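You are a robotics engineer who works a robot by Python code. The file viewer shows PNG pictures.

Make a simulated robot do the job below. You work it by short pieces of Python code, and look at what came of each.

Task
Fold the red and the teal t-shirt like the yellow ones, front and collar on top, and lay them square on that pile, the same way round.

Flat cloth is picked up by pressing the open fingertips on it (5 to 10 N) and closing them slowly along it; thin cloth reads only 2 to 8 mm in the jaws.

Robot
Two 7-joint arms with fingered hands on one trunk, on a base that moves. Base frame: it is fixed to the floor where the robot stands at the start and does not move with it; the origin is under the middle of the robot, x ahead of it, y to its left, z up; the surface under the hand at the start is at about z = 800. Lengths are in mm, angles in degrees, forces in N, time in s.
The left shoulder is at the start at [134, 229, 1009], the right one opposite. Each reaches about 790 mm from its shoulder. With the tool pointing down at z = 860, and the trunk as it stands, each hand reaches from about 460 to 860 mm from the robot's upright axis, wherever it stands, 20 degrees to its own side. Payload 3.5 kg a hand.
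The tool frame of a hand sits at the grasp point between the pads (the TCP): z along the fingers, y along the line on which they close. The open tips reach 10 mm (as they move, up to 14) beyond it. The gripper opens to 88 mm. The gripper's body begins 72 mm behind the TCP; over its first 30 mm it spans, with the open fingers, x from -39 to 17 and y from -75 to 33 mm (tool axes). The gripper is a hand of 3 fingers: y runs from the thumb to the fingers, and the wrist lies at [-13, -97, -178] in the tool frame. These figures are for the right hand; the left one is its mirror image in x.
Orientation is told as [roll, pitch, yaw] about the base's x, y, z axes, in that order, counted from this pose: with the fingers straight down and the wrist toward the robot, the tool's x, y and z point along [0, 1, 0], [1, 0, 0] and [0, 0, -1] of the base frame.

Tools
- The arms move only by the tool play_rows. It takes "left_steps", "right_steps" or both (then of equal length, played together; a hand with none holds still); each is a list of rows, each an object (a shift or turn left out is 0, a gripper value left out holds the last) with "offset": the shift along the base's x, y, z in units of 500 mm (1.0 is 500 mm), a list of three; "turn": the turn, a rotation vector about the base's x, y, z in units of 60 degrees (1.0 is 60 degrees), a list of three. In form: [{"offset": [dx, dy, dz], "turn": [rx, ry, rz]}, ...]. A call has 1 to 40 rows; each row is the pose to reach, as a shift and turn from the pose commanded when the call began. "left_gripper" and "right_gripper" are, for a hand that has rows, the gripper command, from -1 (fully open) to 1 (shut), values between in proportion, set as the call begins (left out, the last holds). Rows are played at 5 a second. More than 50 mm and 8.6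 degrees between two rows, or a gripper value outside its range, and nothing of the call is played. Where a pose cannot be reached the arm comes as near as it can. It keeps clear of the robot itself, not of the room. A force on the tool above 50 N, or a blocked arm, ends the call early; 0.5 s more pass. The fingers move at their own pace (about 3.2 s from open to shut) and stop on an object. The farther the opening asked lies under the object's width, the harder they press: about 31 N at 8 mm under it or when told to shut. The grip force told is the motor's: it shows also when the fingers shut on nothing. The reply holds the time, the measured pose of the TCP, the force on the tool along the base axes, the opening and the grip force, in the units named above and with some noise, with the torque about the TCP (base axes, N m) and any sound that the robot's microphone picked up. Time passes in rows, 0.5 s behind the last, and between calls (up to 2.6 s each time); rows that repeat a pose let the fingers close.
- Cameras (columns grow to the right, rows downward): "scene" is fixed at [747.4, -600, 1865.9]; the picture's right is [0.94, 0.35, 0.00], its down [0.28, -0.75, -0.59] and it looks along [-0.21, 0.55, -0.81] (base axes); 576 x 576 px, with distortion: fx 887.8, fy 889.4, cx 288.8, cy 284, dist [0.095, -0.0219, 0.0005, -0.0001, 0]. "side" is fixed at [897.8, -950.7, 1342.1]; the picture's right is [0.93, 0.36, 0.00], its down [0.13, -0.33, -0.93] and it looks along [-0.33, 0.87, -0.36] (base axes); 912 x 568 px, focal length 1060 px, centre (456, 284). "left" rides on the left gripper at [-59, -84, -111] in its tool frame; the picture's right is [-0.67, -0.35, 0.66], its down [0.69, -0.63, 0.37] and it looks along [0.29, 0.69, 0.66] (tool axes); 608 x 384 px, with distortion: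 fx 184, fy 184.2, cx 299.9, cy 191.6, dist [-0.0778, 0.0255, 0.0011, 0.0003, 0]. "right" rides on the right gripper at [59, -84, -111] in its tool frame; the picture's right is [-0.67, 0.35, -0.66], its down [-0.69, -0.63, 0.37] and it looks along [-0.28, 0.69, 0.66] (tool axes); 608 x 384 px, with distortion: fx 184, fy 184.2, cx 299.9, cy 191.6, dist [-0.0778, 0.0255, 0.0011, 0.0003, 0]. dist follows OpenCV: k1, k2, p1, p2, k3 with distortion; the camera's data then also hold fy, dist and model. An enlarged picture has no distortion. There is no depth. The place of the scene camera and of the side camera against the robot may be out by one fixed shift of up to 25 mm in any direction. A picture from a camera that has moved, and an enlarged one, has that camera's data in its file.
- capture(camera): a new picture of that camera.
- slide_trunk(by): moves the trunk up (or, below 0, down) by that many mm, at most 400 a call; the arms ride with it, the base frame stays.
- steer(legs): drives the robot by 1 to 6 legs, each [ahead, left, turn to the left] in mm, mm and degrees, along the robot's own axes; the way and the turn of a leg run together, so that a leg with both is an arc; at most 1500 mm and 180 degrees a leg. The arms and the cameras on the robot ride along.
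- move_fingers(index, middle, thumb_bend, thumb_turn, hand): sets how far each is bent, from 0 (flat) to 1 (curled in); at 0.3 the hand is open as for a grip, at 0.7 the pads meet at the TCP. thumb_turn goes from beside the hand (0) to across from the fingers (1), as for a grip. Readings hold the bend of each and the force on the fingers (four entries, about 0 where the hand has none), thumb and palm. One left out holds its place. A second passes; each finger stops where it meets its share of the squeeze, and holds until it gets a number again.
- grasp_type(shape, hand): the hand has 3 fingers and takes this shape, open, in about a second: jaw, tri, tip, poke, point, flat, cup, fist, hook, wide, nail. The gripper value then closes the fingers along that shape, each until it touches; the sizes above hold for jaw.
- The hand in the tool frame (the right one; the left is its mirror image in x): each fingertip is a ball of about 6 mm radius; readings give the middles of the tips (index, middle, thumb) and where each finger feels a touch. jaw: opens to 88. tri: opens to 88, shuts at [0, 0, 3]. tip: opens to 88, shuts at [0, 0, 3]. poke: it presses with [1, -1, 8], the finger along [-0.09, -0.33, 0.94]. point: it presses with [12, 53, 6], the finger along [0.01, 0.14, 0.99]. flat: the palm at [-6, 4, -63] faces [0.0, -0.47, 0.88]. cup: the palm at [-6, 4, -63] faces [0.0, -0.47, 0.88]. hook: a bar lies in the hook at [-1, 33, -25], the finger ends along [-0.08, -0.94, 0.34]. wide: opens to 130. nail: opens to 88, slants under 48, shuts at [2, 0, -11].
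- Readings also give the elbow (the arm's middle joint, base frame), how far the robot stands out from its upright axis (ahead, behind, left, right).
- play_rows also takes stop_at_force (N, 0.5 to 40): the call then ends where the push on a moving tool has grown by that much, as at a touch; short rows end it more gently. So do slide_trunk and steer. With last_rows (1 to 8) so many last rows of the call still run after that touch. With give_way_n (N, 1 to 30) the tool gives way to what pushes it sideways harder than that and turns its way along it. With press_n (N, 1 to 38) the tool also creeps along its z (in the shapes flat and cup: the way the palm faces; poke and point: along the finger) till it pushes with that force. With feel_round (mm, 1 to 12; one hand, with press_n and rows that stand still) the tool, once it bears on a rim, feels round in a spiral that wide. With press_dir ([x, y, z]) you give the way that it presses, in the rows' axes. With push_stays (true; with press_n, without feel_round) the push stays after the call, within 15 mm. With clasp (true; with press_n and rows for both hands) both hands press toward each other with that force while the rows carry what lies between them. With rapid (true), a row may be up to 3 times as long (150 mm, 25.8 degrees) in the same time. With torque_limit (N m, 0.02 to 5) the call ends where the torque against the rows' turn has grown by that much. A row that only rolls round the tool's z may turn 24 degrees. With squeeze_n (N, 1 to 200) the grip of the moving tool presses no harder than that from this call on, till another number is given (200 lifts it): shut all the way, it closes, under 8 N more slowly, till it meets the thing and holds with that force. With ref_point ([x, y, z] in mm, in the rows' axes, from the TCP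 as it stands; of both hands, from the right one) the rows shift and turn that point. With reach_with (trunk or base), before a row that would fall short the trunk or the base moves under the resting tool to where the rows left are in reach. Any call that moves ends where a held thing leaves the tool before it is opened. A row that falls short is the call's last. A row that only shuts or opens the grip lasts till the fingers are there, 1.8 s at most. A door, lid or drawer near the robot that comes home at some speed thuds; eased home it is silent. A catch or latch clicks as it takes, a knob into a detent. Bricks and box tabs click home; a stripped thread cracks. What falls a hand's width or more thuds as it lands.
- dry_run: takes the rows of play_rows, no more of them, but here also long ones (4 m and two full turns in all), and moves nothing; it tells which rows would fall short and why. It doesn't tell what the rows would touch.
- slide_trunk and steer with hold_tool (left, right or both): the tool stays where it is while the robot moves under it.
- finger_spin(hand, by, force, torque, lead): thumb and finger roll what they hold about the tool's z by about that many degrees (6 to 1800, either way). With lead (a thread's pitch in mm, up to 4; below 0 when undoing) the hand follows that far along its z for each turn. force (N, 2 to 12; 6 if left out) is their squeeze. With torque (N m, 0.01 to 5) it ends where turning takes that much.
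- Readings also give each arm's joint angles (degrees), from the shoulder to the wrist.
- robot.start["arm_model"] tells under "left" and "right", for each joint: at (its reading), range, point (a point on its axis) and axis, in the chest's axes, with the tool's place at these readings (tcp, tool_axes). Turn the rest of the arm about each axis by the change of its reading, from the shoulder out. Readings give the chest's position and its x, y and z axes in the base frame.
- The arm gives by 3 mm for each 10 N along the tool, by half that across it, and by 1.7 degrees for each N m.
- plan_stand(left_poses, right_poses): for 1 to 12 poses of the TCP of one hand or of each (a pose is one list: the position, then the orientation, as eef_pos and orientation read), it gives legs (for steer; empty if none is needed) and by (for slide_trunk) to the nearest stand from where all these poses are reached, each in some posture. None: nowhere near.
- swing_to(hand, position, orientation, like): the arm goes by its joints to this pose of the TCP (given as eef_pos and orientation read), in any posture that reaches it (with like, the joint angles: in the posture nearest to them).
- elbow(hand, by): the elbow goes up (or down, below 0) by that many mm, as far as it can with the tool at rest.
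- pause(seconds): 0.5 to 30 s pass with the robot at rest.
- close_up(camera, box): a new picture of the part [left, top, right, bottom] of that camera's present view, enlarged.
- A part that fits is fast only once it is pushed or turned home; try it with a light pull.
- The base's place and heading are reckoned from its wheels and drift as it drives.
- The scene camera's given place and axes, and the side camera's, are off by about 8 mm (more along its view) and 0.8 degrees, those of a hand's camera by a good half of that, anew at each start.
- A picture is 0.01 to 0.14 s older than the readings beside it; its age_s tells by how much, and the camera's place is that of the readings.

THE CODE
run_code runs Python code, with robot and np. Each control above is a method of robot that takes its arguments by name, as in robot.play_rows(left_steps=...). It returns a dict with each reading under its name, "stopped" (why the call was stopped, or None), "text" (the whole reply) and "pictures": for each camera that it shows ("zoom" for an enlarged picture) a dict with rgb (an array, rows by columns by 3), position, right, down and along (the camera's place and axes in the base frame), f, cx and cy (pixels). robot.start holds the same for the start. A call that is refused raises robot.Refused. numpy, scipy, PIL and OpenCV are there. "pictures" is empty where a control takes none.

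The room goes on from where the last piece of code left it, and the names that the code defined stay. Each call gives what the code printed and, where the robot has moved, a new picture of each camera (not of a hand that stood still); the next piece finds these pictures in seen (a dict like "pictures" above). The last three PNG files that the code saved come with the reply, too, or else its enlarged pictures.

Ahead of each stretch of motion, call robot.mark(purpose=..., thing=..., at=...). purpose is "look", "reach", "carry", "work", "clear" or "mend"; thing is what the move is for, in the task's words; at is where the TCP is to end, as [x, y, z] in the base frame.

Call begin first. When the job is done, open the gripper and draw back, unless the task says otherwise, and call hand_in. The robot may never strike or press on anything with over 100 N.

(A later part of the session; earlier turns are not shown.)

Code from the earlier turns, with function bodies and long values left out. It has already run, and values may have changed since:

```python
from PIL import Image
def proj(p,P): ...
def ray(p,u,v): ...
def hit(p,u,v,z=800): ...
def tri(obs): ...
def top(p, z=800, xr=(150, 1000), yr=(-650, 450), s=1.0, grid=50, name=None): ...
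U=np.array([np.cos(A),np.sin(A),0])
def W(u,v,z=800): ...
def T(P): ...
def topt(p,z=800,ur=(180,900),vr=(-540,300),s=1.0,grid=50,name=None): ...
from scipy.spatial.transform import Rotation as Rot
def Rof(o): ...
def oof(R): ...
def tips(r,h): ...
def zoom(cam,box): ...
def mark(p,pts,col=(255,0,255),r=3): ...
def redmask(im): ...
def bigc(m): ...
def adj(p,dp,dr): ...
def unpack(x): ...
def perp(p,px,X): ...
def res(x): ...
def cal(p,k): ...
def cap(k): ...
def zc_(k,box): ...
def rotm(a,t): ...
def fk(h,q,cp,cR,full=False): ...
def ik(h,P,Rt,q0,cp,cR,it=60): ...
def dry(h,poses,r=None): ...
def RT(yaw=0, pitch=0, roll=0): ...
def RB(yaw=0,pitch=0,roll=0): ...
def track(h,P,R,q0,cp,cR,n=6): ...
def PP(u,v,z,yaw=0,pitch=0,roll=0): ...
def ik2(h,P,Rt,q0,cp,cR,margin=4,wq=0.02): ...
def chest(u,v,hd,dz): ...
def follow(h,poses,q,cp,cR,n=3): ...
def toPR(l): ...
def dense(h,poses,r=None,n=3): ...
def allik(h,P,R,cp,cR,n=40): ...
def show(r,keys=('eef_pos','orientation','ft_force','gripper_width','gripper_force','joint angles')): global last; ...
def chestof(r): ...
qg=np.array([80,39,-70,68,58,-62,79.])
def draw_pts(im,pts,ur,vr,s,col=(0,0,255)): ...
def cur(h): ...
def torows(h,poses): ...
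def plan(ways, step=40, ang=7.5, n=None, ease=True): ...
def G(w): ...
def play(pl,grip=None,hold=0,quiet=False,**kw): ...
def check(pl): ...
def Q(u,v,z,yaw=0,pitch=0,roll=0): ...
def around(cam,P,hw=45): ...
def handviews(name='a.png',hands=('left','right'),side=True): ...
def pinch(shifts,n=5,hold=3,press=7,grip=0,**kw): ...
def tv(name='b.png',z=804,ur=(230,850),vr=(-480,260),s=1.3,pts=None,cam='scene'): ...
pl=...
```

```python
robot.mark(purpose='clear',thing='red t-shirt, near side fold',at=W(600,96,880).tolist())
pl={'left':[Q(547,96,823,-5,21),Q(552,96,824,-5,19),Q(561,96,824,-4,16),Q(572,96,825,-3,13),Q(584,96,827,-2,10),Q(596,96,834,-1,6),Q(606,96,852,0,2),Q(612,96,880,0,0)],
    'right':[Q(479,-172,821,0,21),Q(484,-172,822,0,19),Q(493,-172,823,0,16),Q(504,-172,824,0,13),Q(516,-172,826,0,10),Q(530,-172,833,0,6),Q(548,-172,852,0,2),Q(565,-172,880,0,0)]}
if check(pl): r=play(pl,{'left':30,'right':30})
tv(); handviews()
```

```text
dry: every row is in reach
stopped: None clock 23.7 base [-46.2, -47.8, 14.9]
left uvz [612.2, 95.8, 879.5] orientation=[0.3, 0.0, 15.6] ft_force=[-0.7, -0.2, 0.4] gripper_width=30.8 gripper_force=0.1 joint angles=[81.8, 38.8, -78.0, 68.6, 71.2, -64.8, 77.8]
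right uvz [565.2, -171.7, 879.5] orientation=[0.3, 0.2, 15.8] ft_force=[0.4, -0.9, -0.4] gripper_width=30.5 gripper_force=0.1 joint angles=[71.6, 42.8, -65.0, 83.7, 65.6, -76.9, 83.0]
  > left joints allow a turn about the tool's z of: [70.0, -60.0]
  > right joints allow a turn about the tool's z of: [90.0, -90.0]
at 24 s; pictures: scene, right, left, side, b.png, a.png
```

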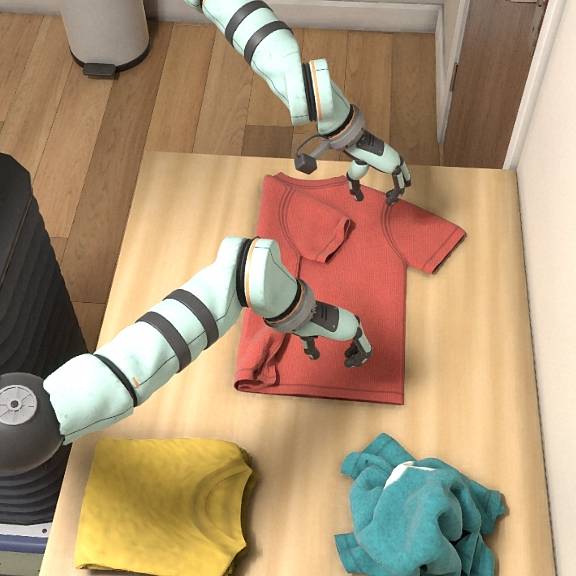

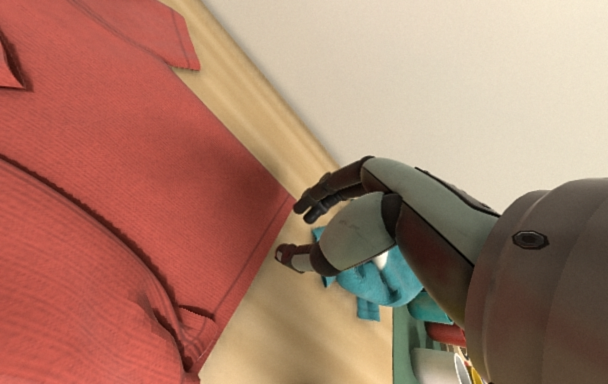

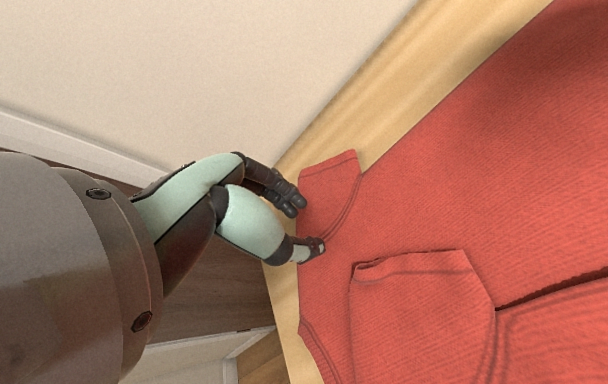

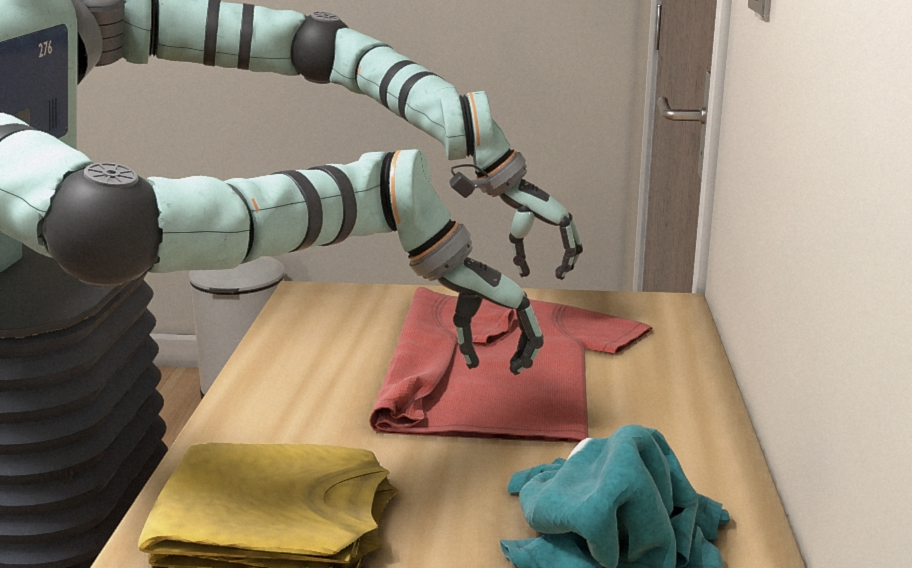

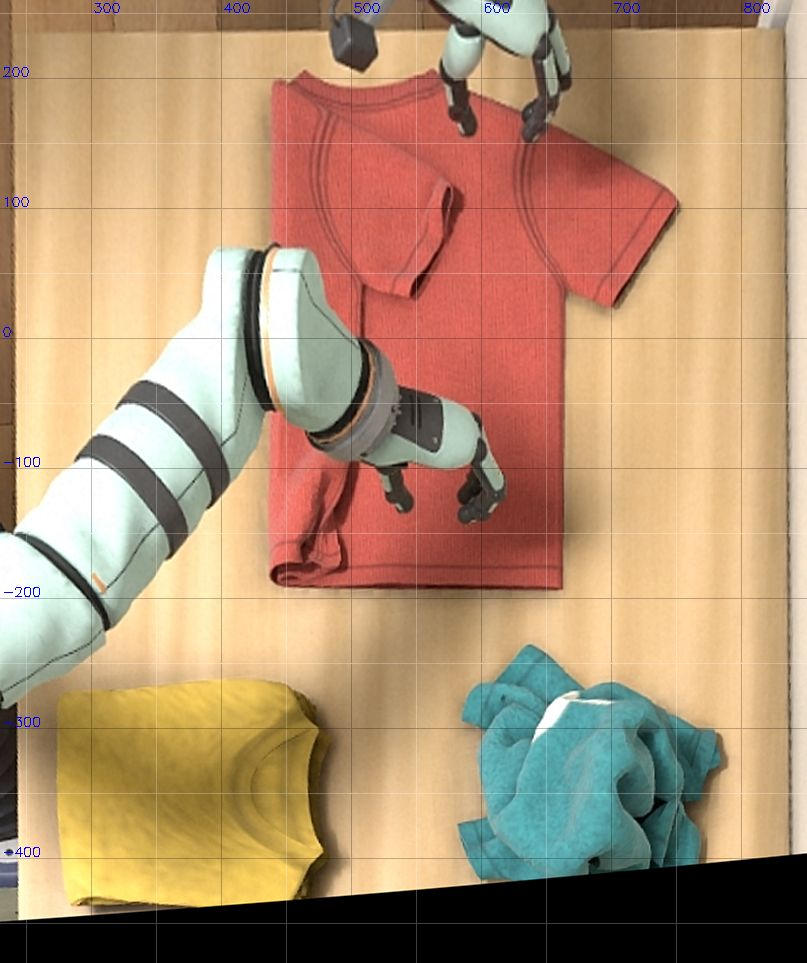

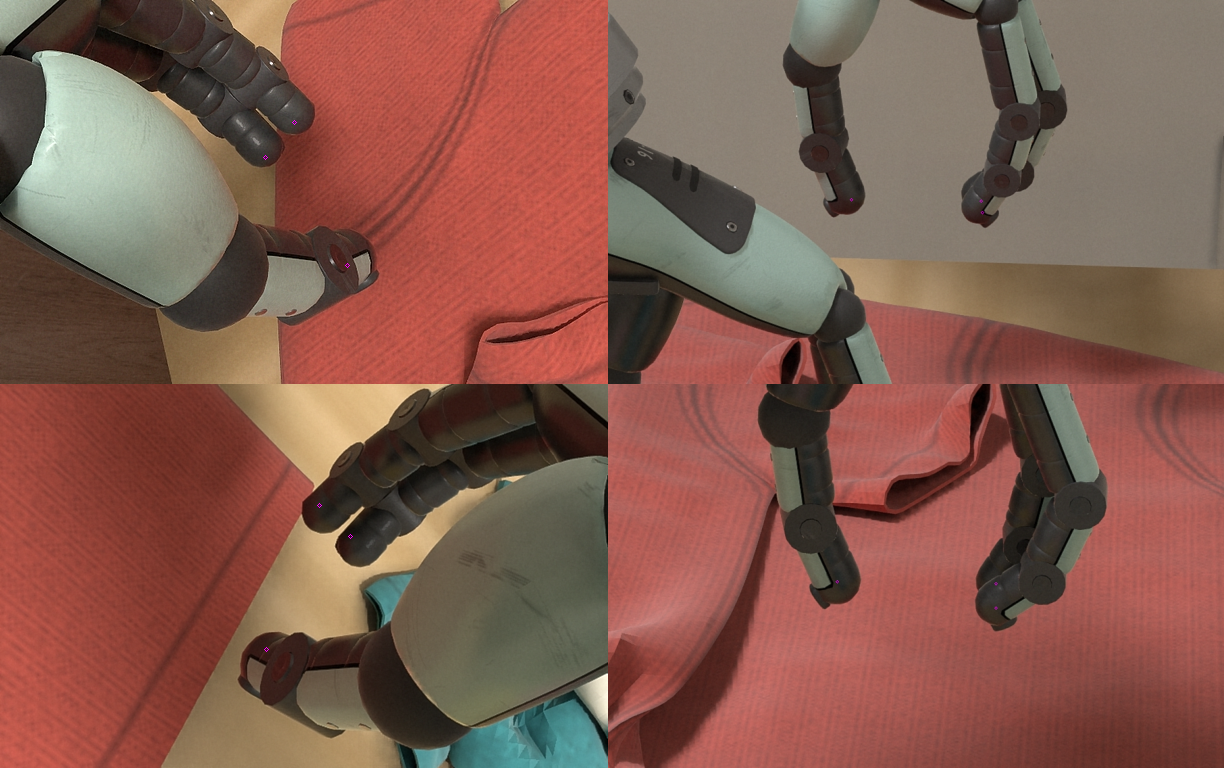

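```python
a=around('side',W(470,-165,810),40); Image.fromarray(a['rgb']).save('a.png')
b=around('scene',W(470,-150,810),45); Image.fromarray(b['rgb']).save('b.png')
print(last['chest position'],last['trunk travel left (down, up)'])
def chest_at(dz,r=None):
    # interpolate between the start (0) and +150
    r=r or last; x,y,hd=r['robot x, y, heading']; t=dz/150
    Rz=Rot.from_euler('z',hd+0.3,degrees=True).as_matrix()
    bow=20.6+(7.5-20.6)*min(t,1.5)
    return np.array([x,y,0])+Rz@np.array([80.7+(10.7-80.7)*min(t,1.5),0,991.6+167.7*t]),Rz@Rot.from_euler('y',bow,degrees=True).as_matrix()
fL=[Q(735,97,811),Q(715,97,811),Q(600,97,910,0,-12),Q(490,97,826,0,-25),Q(440,97,830,0,-10)]
fR=[Q(650,-172,811),Q(600,-172,840,0,-12),Q(550,-172,822,0,-25),Q(505,-172,826,0,-10)]
for dz in (0,30,60,80):
    c=chest_at(dz)
    print(dz,[(round(e),int(q[3])) for q,e in [ik2('left',*p,qg,*c) for p in fL]],[(round(e),int(q[3])) for q,e in [ik2('right',*p,qg,*c) for p in fR]])
```

```text
[-34.8, -43.1, 1158.4] [-236.0, 219.0]
0 [(0, 47), (0, 58), (0, 106), (0, 137), (2, 139)] [(0, 82), (0, 106), (0, 124), (0, 127)]
30 [(0, 36), (0, 50), (0, 103), (0, 133), (0, 137)] [(0, 77), (0, 102), (0, 119), (0, 123)]
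60 [(3, 11), (0, 38), (0, 99), (0, 127), (0, 133)] [(0, 70), (0, 97), (0, 114), (0, 119)]
80 [(13, 11), (0, 23), (0, 97), (0, 123), (0, 130)] [(0, 64), (0, 93), (0, 109), (0, 115)]
at 24 s; pictures: a.png, b.png
```

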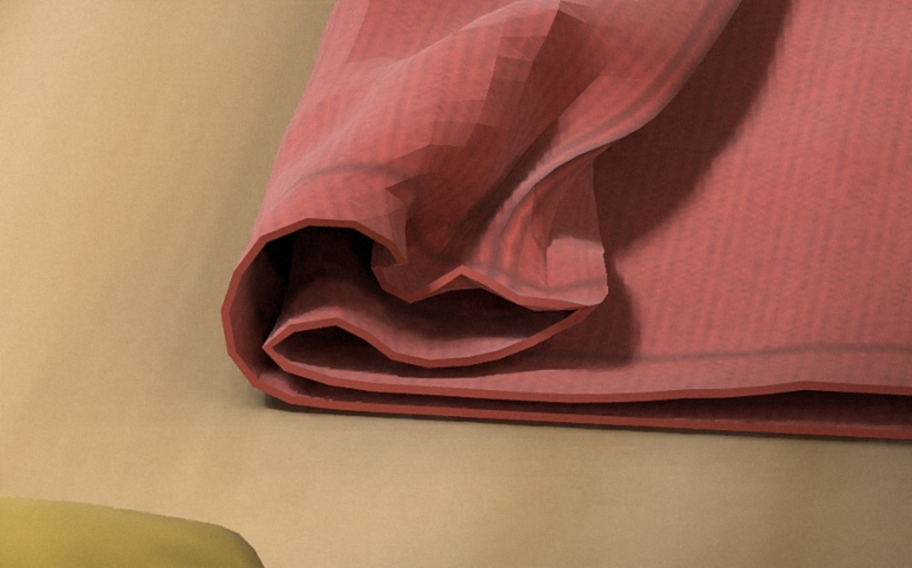

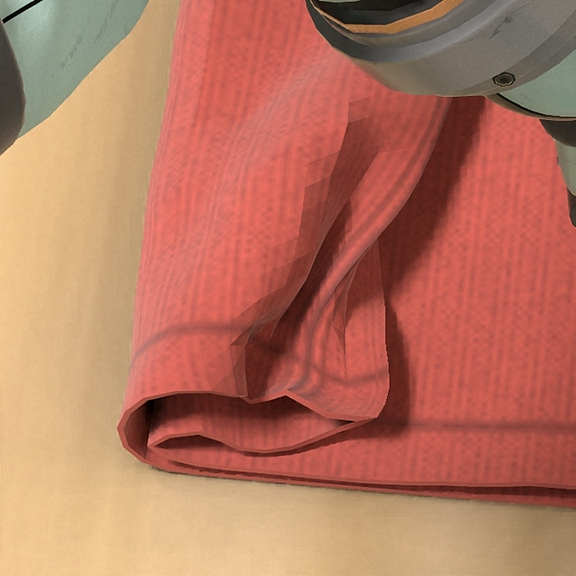

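```python
robot.mark(purpose='reach',thing='red t-shirt, far sleeve and hem corner',at=W(733,94,812).tolist())
r=robot.slide_trunk(by=-130,hold_tool='both'); show(r); print(r['chest position'],r['left_elbow'],r['right_elbow'])
pl=plan({'left':[Q(700,95,868,-3),Q(731,94,840,-5),Q(733,94,816,-5)],'right':[Q(630,-172,868),Q(653,-172,840),Q(655,-172,816)]},step=28)
full={'left':pl['left']+[Q(733,94,811,-5),Q(720,94,811,-5),Q(680,94,880,-3,-6),Q(605,94,912,0,-12),Q(530,94,880,3,-18),Q(495,94,828,5,-22),Q(445,94,832,2,-8),Q(440,94,870,0,0)],
      'right':pl['right']+[Q(655,-172,811),Q(645,-172,811),Q(630,-172,832,0,-6),Q(600,-172,845,0,-12),Q(572,-172,836,0,-18),Q(560,-172,822,0,-22),Q(520,-172,828,0,-8),Q(510,-172,870)]}
if check(full):
    r=play(pl,{'left':25,'right':20})
    r=play({h:[cur(h)]*5 for h in('left','right')},press_n=7)
    for h in('left','right'): print([T(t).round(1) for t in tips(r,h)])
    handviews()
```

```text
stopped: None clock 26.3 base [-46.1, -47.8, 14.9]
left uvz [611.7, 96.0, 881.5] orientation=[0.3, -0.1, 15.6] ft_force=[-0.1, 0.3, -0.3] gripper_width=30.8 gripper_force=0.0 joint angles=[103.1, 56.2, -71.8, 92.2, 88.2, -87.3, 89.1]
right uvz [564.5, -171.9, 880.9] orientation=[0.2, 0.1, 15.9] ft_force=[-0.7, -1.9, 1.0] gripper_width=30.5 gripper_force=0.2 joint angles=[92.8, 57.9, -58.0, 104.2, 88.2, -100.0, 96.0]
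[19.5, -28.4, 1016.2] [234.0, 418.0, 1052.0] [426.0, -328.0, 1016.0]
dry: every row is in reach
stopped: None clock 28.5 base [-46.1, -47.8, 14.9]
left uvz [733.0, 93.6, 814.1] orientation=[-0.1, 0.2, 10.9] ft_force=[-1.0, -0.2, 0.0] gripper_width=26.0 gripper_force=0.1 joint angles=[99.6, 33.3, -67.1, 42.8, 83.9, -67.0, 49.4]
right uvz [655.8, -171.6, 814.6] orientation=[-0.2, 0.0, 15.9] ft_force=[-0.9, -0.3, 1.6] gripper_width=19.0 gripper_force=0.1 joint angles=[89.4, 44.9, -58.3, 77.4, 75.3, -85.0, 76.6]
  > left joints allow a turn about the tool's z of: [30.0, -30.0]
  > right joints allow a turn about the tool's z of: [80.0, -80.0]
stopped: None clock 29.8 base [-46.1, -47.8, 14.9]
left uvz [731.9, 93.8, 811.3] orientation=[-0.1, 0.1, 11.0] ft_force=[0.3, -1.1, 8.3] gripper_width=24.1 gripper_force=0.1 joint angles=[99.2, 32.9, -67.0, 42.2, 83.6, -66.4, 49.0]
right uvz [654.6, -171.0, 810.5] orientation=[-0.1, 0.1, 15.9] ft_force=[-1.6, -0.5, 5.4] gripper_width=19.6 gripper_force=0.0 joint angles=[88.9, 44.5, -58.4, 76.9, 74.8, -84.3, 76.3]
  > left joints allow a turn about the tool's z of: [30.0, -30.0]
  > right joints allow a turn about the tool's z of: [80.0, -80.0]
[array([749.3,  87.6, 808.1]), array([750.4, 101.8, 808.3]), array([713.9,  95.5, 809.6])]
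[array([ 670.2, -165.6,  806.3]), array([ 670.6, -180.2,  807.2]), array([ 639.3, -170.8,  808.3])]
at 30 s; pictures: scene, right, left, side, a.png
```

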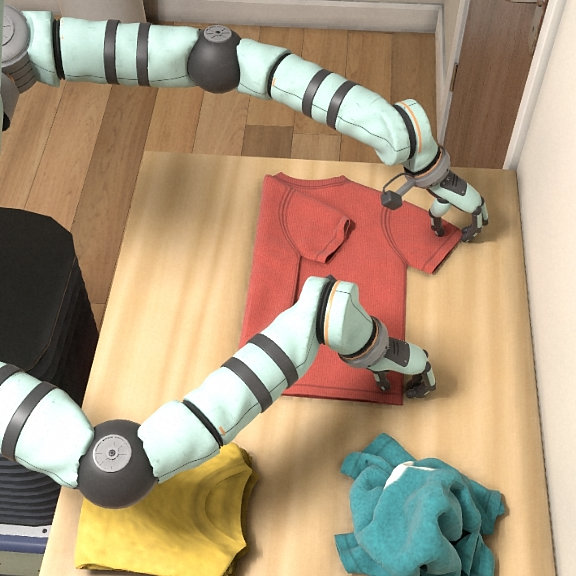

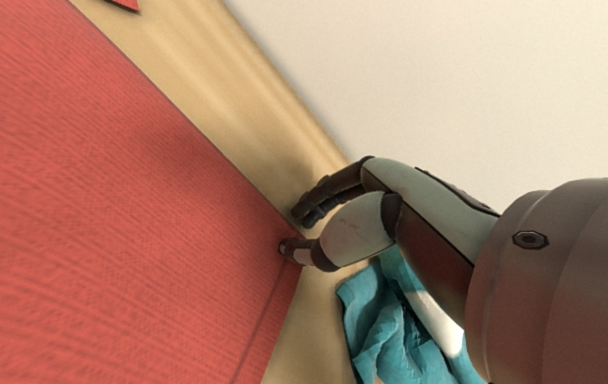

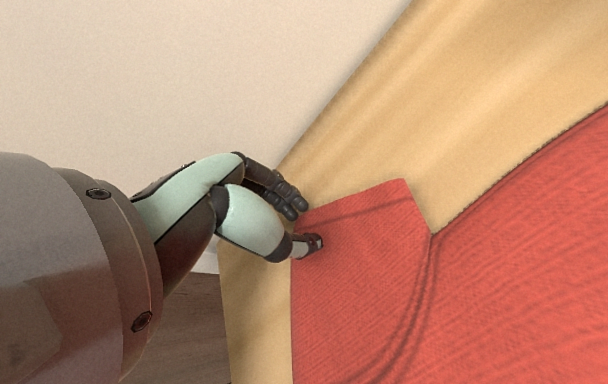

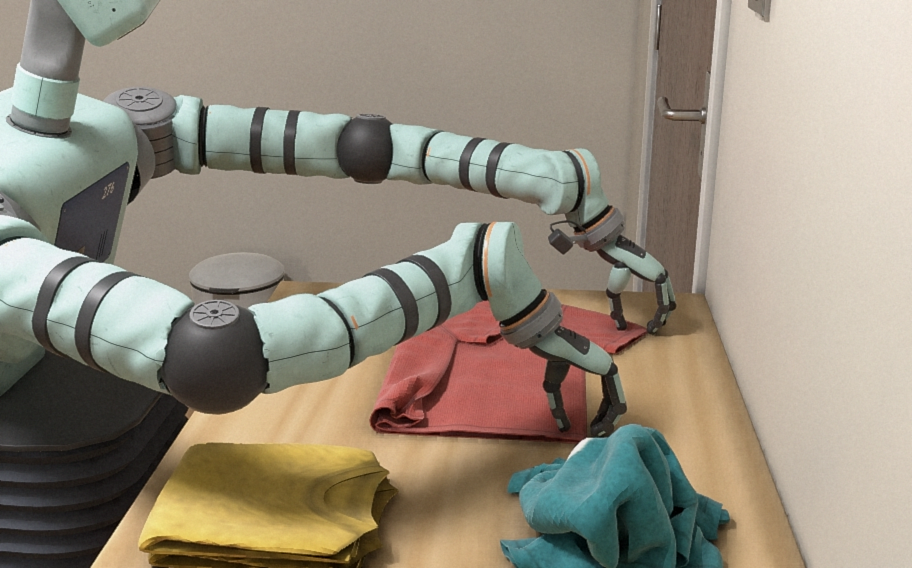

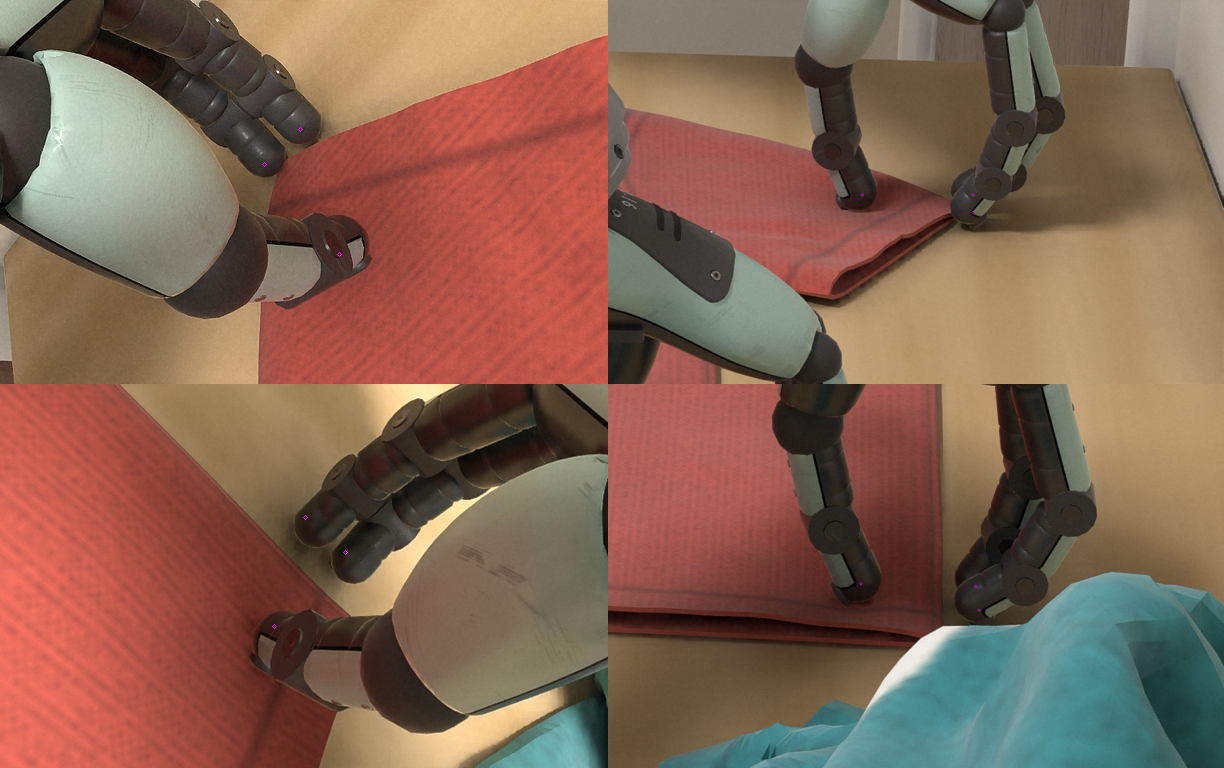

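```python
r=pinch({'left':-11*U,'right':-9*U},n=4,hold=3)
robot.mark(purpose='work',thing='red t-shirt, far side fold',at=W(495,94,828).tolist())
pl=plan({'left':[Q(708,94,850,-4,-3),Q(665,94,893,-2,-8),Q(605,94,912,0,-12)],
         'right':[Q(640,-171,823,0,-3),Q(625,-171,838,0,-8),Q(602,-171,845,0,-12)]},step=22)
if check(pl): r=play(pl)
tv(); handviews()
```

```text
stopped: None clock 31.7 base [-46.2, -47.8, 14.9]
left uvz [720.8, 94.2, 811.5] orientation=[0.0, 0.2, 10.9] ft_force=[-2.7, -1.8, 7.7] gripper_width=0.0 gripper_force=30.8 joint angles=[98.3, 36.0, -67.5, 49.2, 82.7, -68.1, 53.8]
right uvz [646.0, -170.4, 809.9] orientation=[-0.2, 0.0, 15.9] ft_force=[0.8, -0.2, 5.5] gripper_width=0.0 gripper_force=30.7 joint angles=[88.3, 45.6, -58.4, 79.9, 74.7, -85.4, 78.3]
  > left joints allow a turn about the tool's z of: [40.0, -40.0]
  > right joints allow a turn about the tool's z of: [80.0, -90.0]
left [0.1, 0.0, 0.0, 0.0, 0.0, 0.0] [[-6.0, 1.2, 2.6], [9.4, 2.0, 4.1], [0.9, -5.7, 3.5]]
right [0.0, 0.0, 0.0, 0.0, 0.0, 0.0] [[5.3, -4.3, 0.6], [-9.3, -2.8, 1.5], [-0.5, 3.5, 1.2]]
dry: every row is in reach
stopped: None clock 34.8 base [-46.1, -47.8, 14.9]
left uvz [606.1, 93.4, 909.5] orientation=[0.1, -12.0, 15.5] ft_force=[-0.1, -0.2, 0.4] gripper_width=0.0 gripper_force=31.2 joint angles=[101.4, 59.8, -68.8, 103.1, 75.9, -88.4, 97.9]
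right uvz [602.6, -171.3, 843.0] orientation=[0.4, -12.0, 15.3] ft_force=[0.9, -1.6, -0.1] gripper_width=0.0 gripper_force=2.8 joint angles=[84.3, 54.6, -57.1, 103.8, 64.4, -90.3, 95.2]
  > left joints allow a turn about the tool's z of: [140.0, -60.0]
  > right joints allow a turn about the tool's z of: [60.0, -150.0]
at 37 s; pictures: scene, right, left, side, b.png, a.png
```

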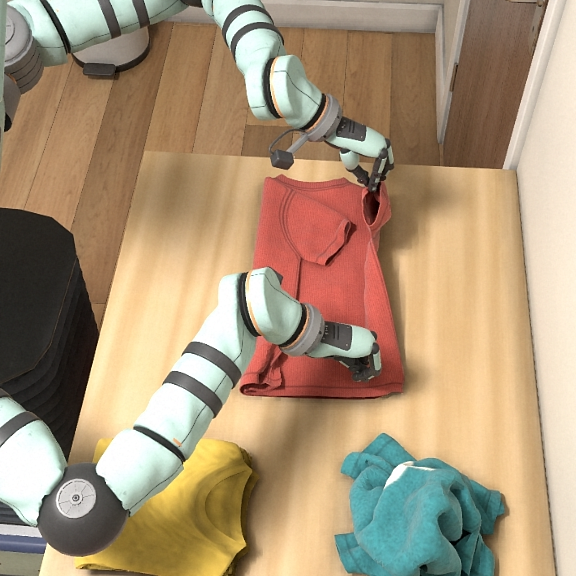

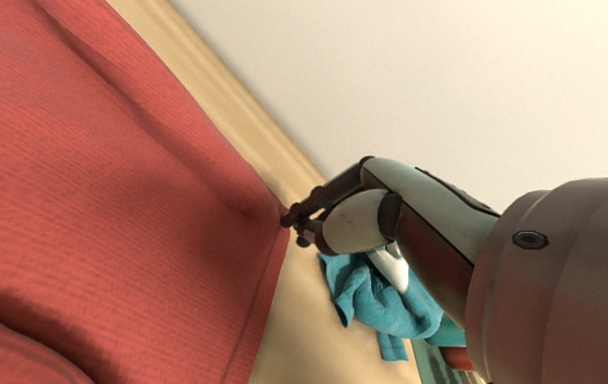

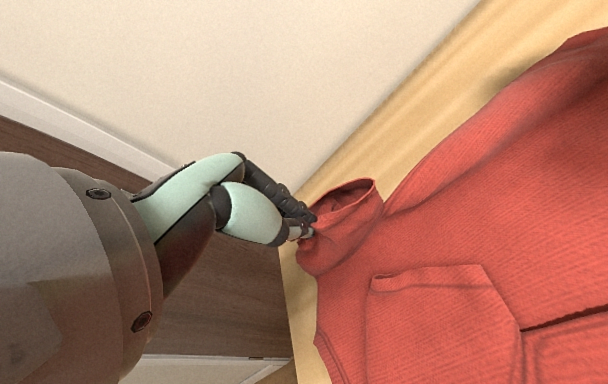

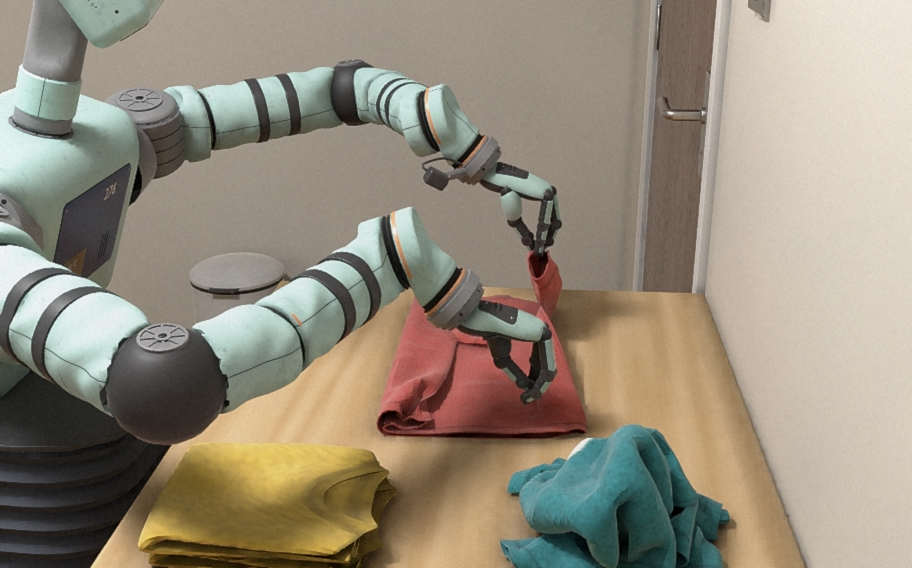

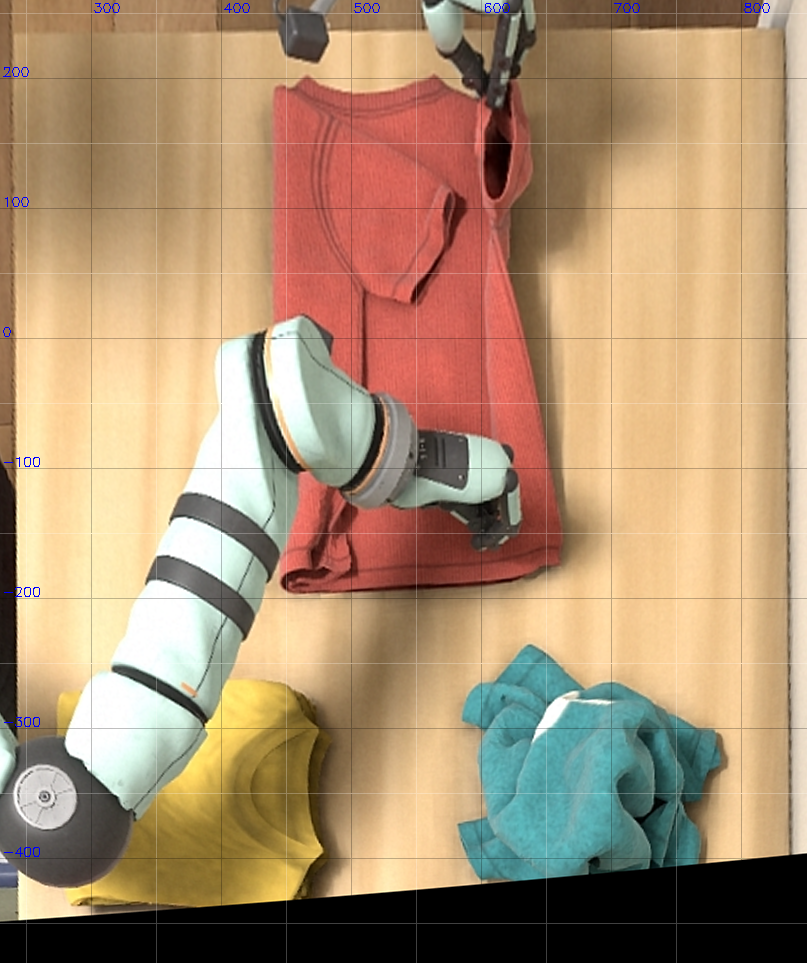

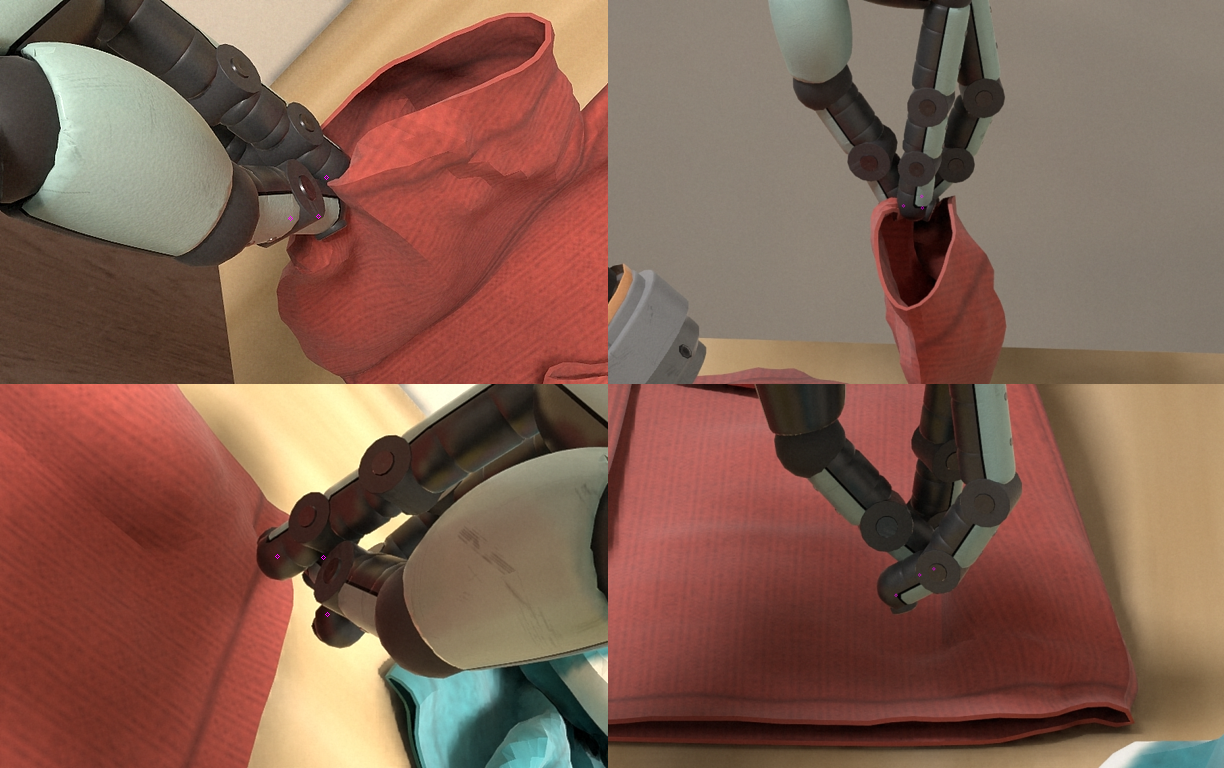

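```python
a=around('side',W(650,-160,810),40); b=around('scene',W(650,-160,810),45); c=cap('right')
Image.fromarray(a['rgb']).save('a.png'); Image.fromarray(b['rgb']).save('b.png')
topt(b,z=806,ur=(590,720),vr=(-220,-90),s=5,grid=10,name='c.png')
```

```text
at 37 s; pictures: a.png, b.png, c.png
```

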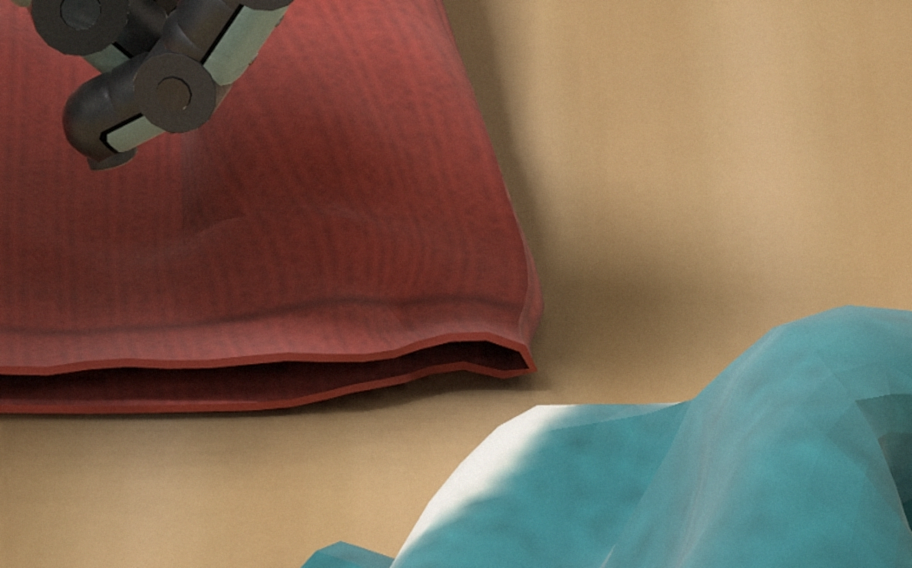

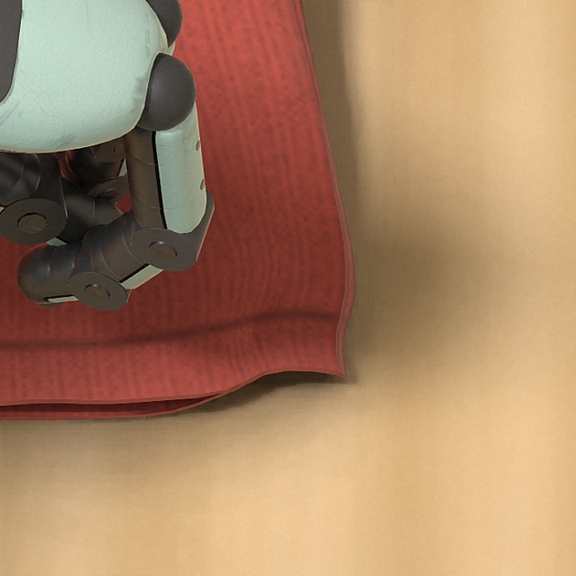

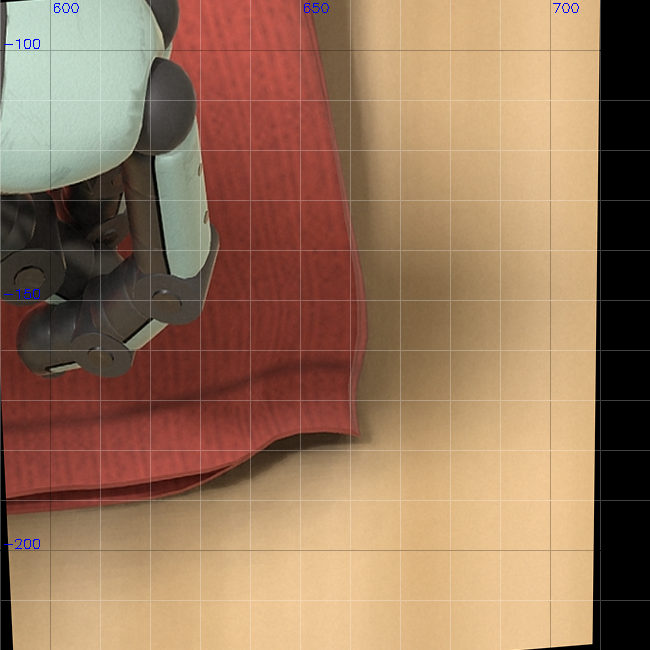

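```python
def holding(h,r=None):
    t=(r or last)[h+'_fingertips']; return round((t[0][1]+t[1][1])/2-t[2][1],1)
robot.mark(purpose='mend',thing='red t-shirt, far hem corner',at=W(646,-161,811).tolist())
pl=plan({'right':[Q(630,-164,845,0,-4),Q(646,-161,832,0,0),Q(646,-161,815)]},n=7)
r=play(pl,{'right':27})
r=play({'right':[cur('right')]*5},press_n=7); print([T(t).round(1) for t in tips(r,'right')])
r=pinch({'right':-11*U},n=5,hold=3); print(holding('right'),holding('left'))
handviews(hands=('right',))
```

```text
stopped: None clock 39.3 base [-46.1, -47.8, 14.9]
left uvz [605.9, 93.5, 909.3] orientation=[0.1, -12.0, 15.5] ft_force=[-0.2, -0.3, 0.4] gripper_width=0.0 gripper_force=30.9 joint angles=[101.4, 59.9, -68.8, 103.2, 75.9, -88.4, 98.0]
right uvz [646.1, -160.8, 814.6] orientation=[0.0, 0.0, 15.9] ft_force=[0.0, 0.1, 1.5] gripper_width=26.9 gripper_force=0.0 joint angles=[88.9, 44.6, -57.6, 80.2, 75.0, -87.2, 79.5]
  > right joints allow a turn about the tool's z of: [80.0, -80.0]
stopped: None clock 40.5 base [-46.1, -47.8, 14.9]
left uvz [605.7, 93.7, 909.1] orientation=[0.1, -12.1, 15.5] ft_force=[-0.4, -0.5, 0.5] gripper_width=0.0 gripper_force=30.8 joint angles=[101.3, 59.8, -68.8, 103.2, 75.8, -88.3, 97.9]
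right uvz [646.0, -160.9, 810.8] orientation=[0.0, 0.0, 15.9] ft_force=[0.4, 0.2, 5.0] gripper_width=27.4 gripper_force=0.0 joint angles=[88.5, 44.4, -57.7, 79.9, 74.5, -86.7, 79.3]
  > right joints allow a turn about the tool's z of: [80.0, -80.0]
[array([ 665.9, -155.9,  806.3]), array([ 666.6, -169.3,  806.3]), array([ 625.4, -160.5,  808.6])]
stopped: None clock 42.9 base [-46.2, -47.8, 14.9]
left uvz [606.0, 93.5, 908.9] orientation=[0.1, -12.0, 15.5] ft_force=[-0.3, -0.7, 0.2] gripper_width=0.0 gripper_force=30.9 joint angles=[101.3, 59.8, -68.8, 103.1, 75.8, -88.3, 97.9]
right uvz [635.3, -161.0, 811.1] orientation=[0.0, 0.0, 15.9] ft_force=[0.6, 0.4, 5.1] gripper_width=0.0 gripper_force=30.7 joint angles=[87.8, 45.8, -57.7, 83.5, 74.8, -88.1, 81.7]
  > right joints allow a turn about the tool's z of: [90.0, -90.0]
right [0.0, 0.1, 0.1, 0.0, 0.1, 0.0] [[4.8, 1.5, 3.2], [-10.6, 1.3, 4.3], [-0.1, -7.5, 1.7]]
8.9 5.2
at 44 s; pictures: scene, right, side, a.png
```

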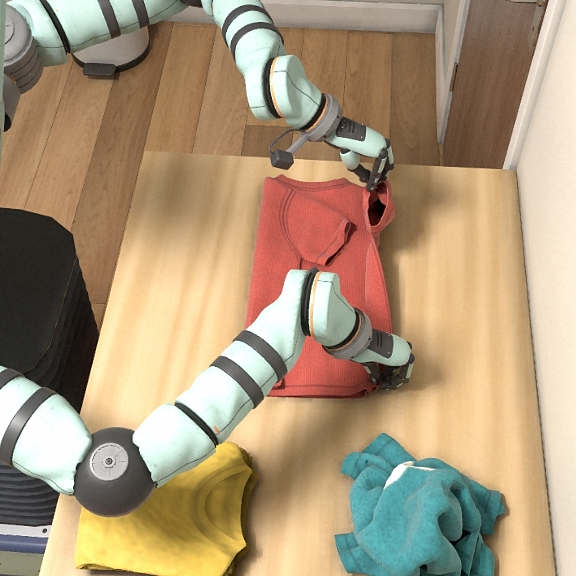

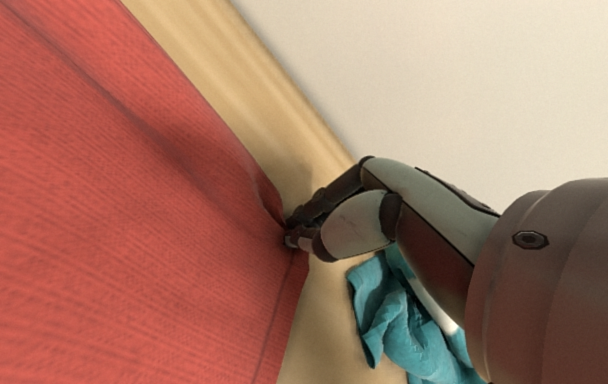

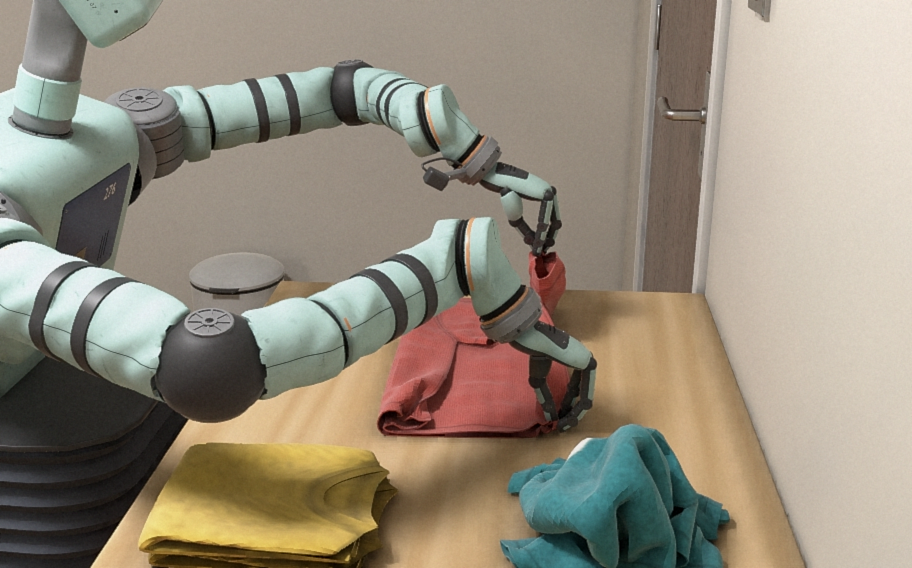

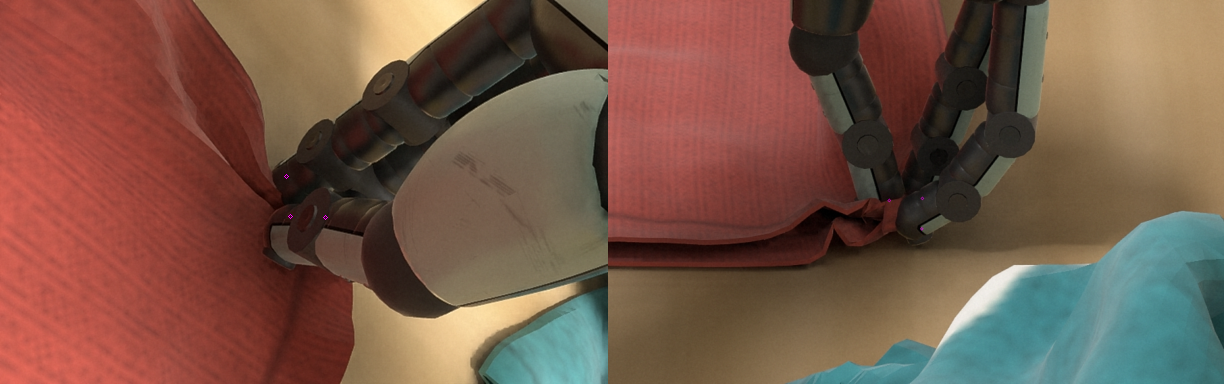

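```python
robot.mark(purpose='work',thing='red t-shirt, far side fold',at=W(497,92,830).tolist())
pl=plan({'left':[Q(592,92,910,0,-13),Q(555,92,897,2,-16),Q(515,92,862,4,-20),Q(497,92,830,5,-22)],
         'right':[Q(626,-164,830,0,-5),Q(603,-168,843,0,-12),Q(579,-170,837,0,-19),Q(568,-171,823,0,-22)]},step=22)
if check(pl): r=play(pl)
print(holding('left'),holding('right'))
tv(); handviews()
```

```text
dry: every row is in reach
stopped: None clock 47.4 base [-46.2, -47.8, 14.9]
left uvz [496.6, 92.3, 830.1] orientation=[-0.2, -22.2, 20.8] ft_force=[0.5, 0.5, -0.1] gripper_width=0.0 gripper_force=2.7 joint angles=[91.3, 60.9, -78.0, 132.2, 59.3, -112.7, 137.9]
right uvz [568.0, -171.7, 821.2] orientation=[-0.1, -22.0, 15.7] ft_force=[0.4, 0.0, 3.3] gripper_width=0.0 gripper_force=30.8 joint angles=[75.6, 56.6, -58.1, 116.7, 47.1, -92.7, 105.6]
  > left joints allow a turn about the tool's z of: [70.0, -20.0]
  > right joints allow a turn about the tool's z of: [50.0, -60.0]
-2.8 9.0
at 48 s; pictures: scene, right, left, side, b.png, a.png
```

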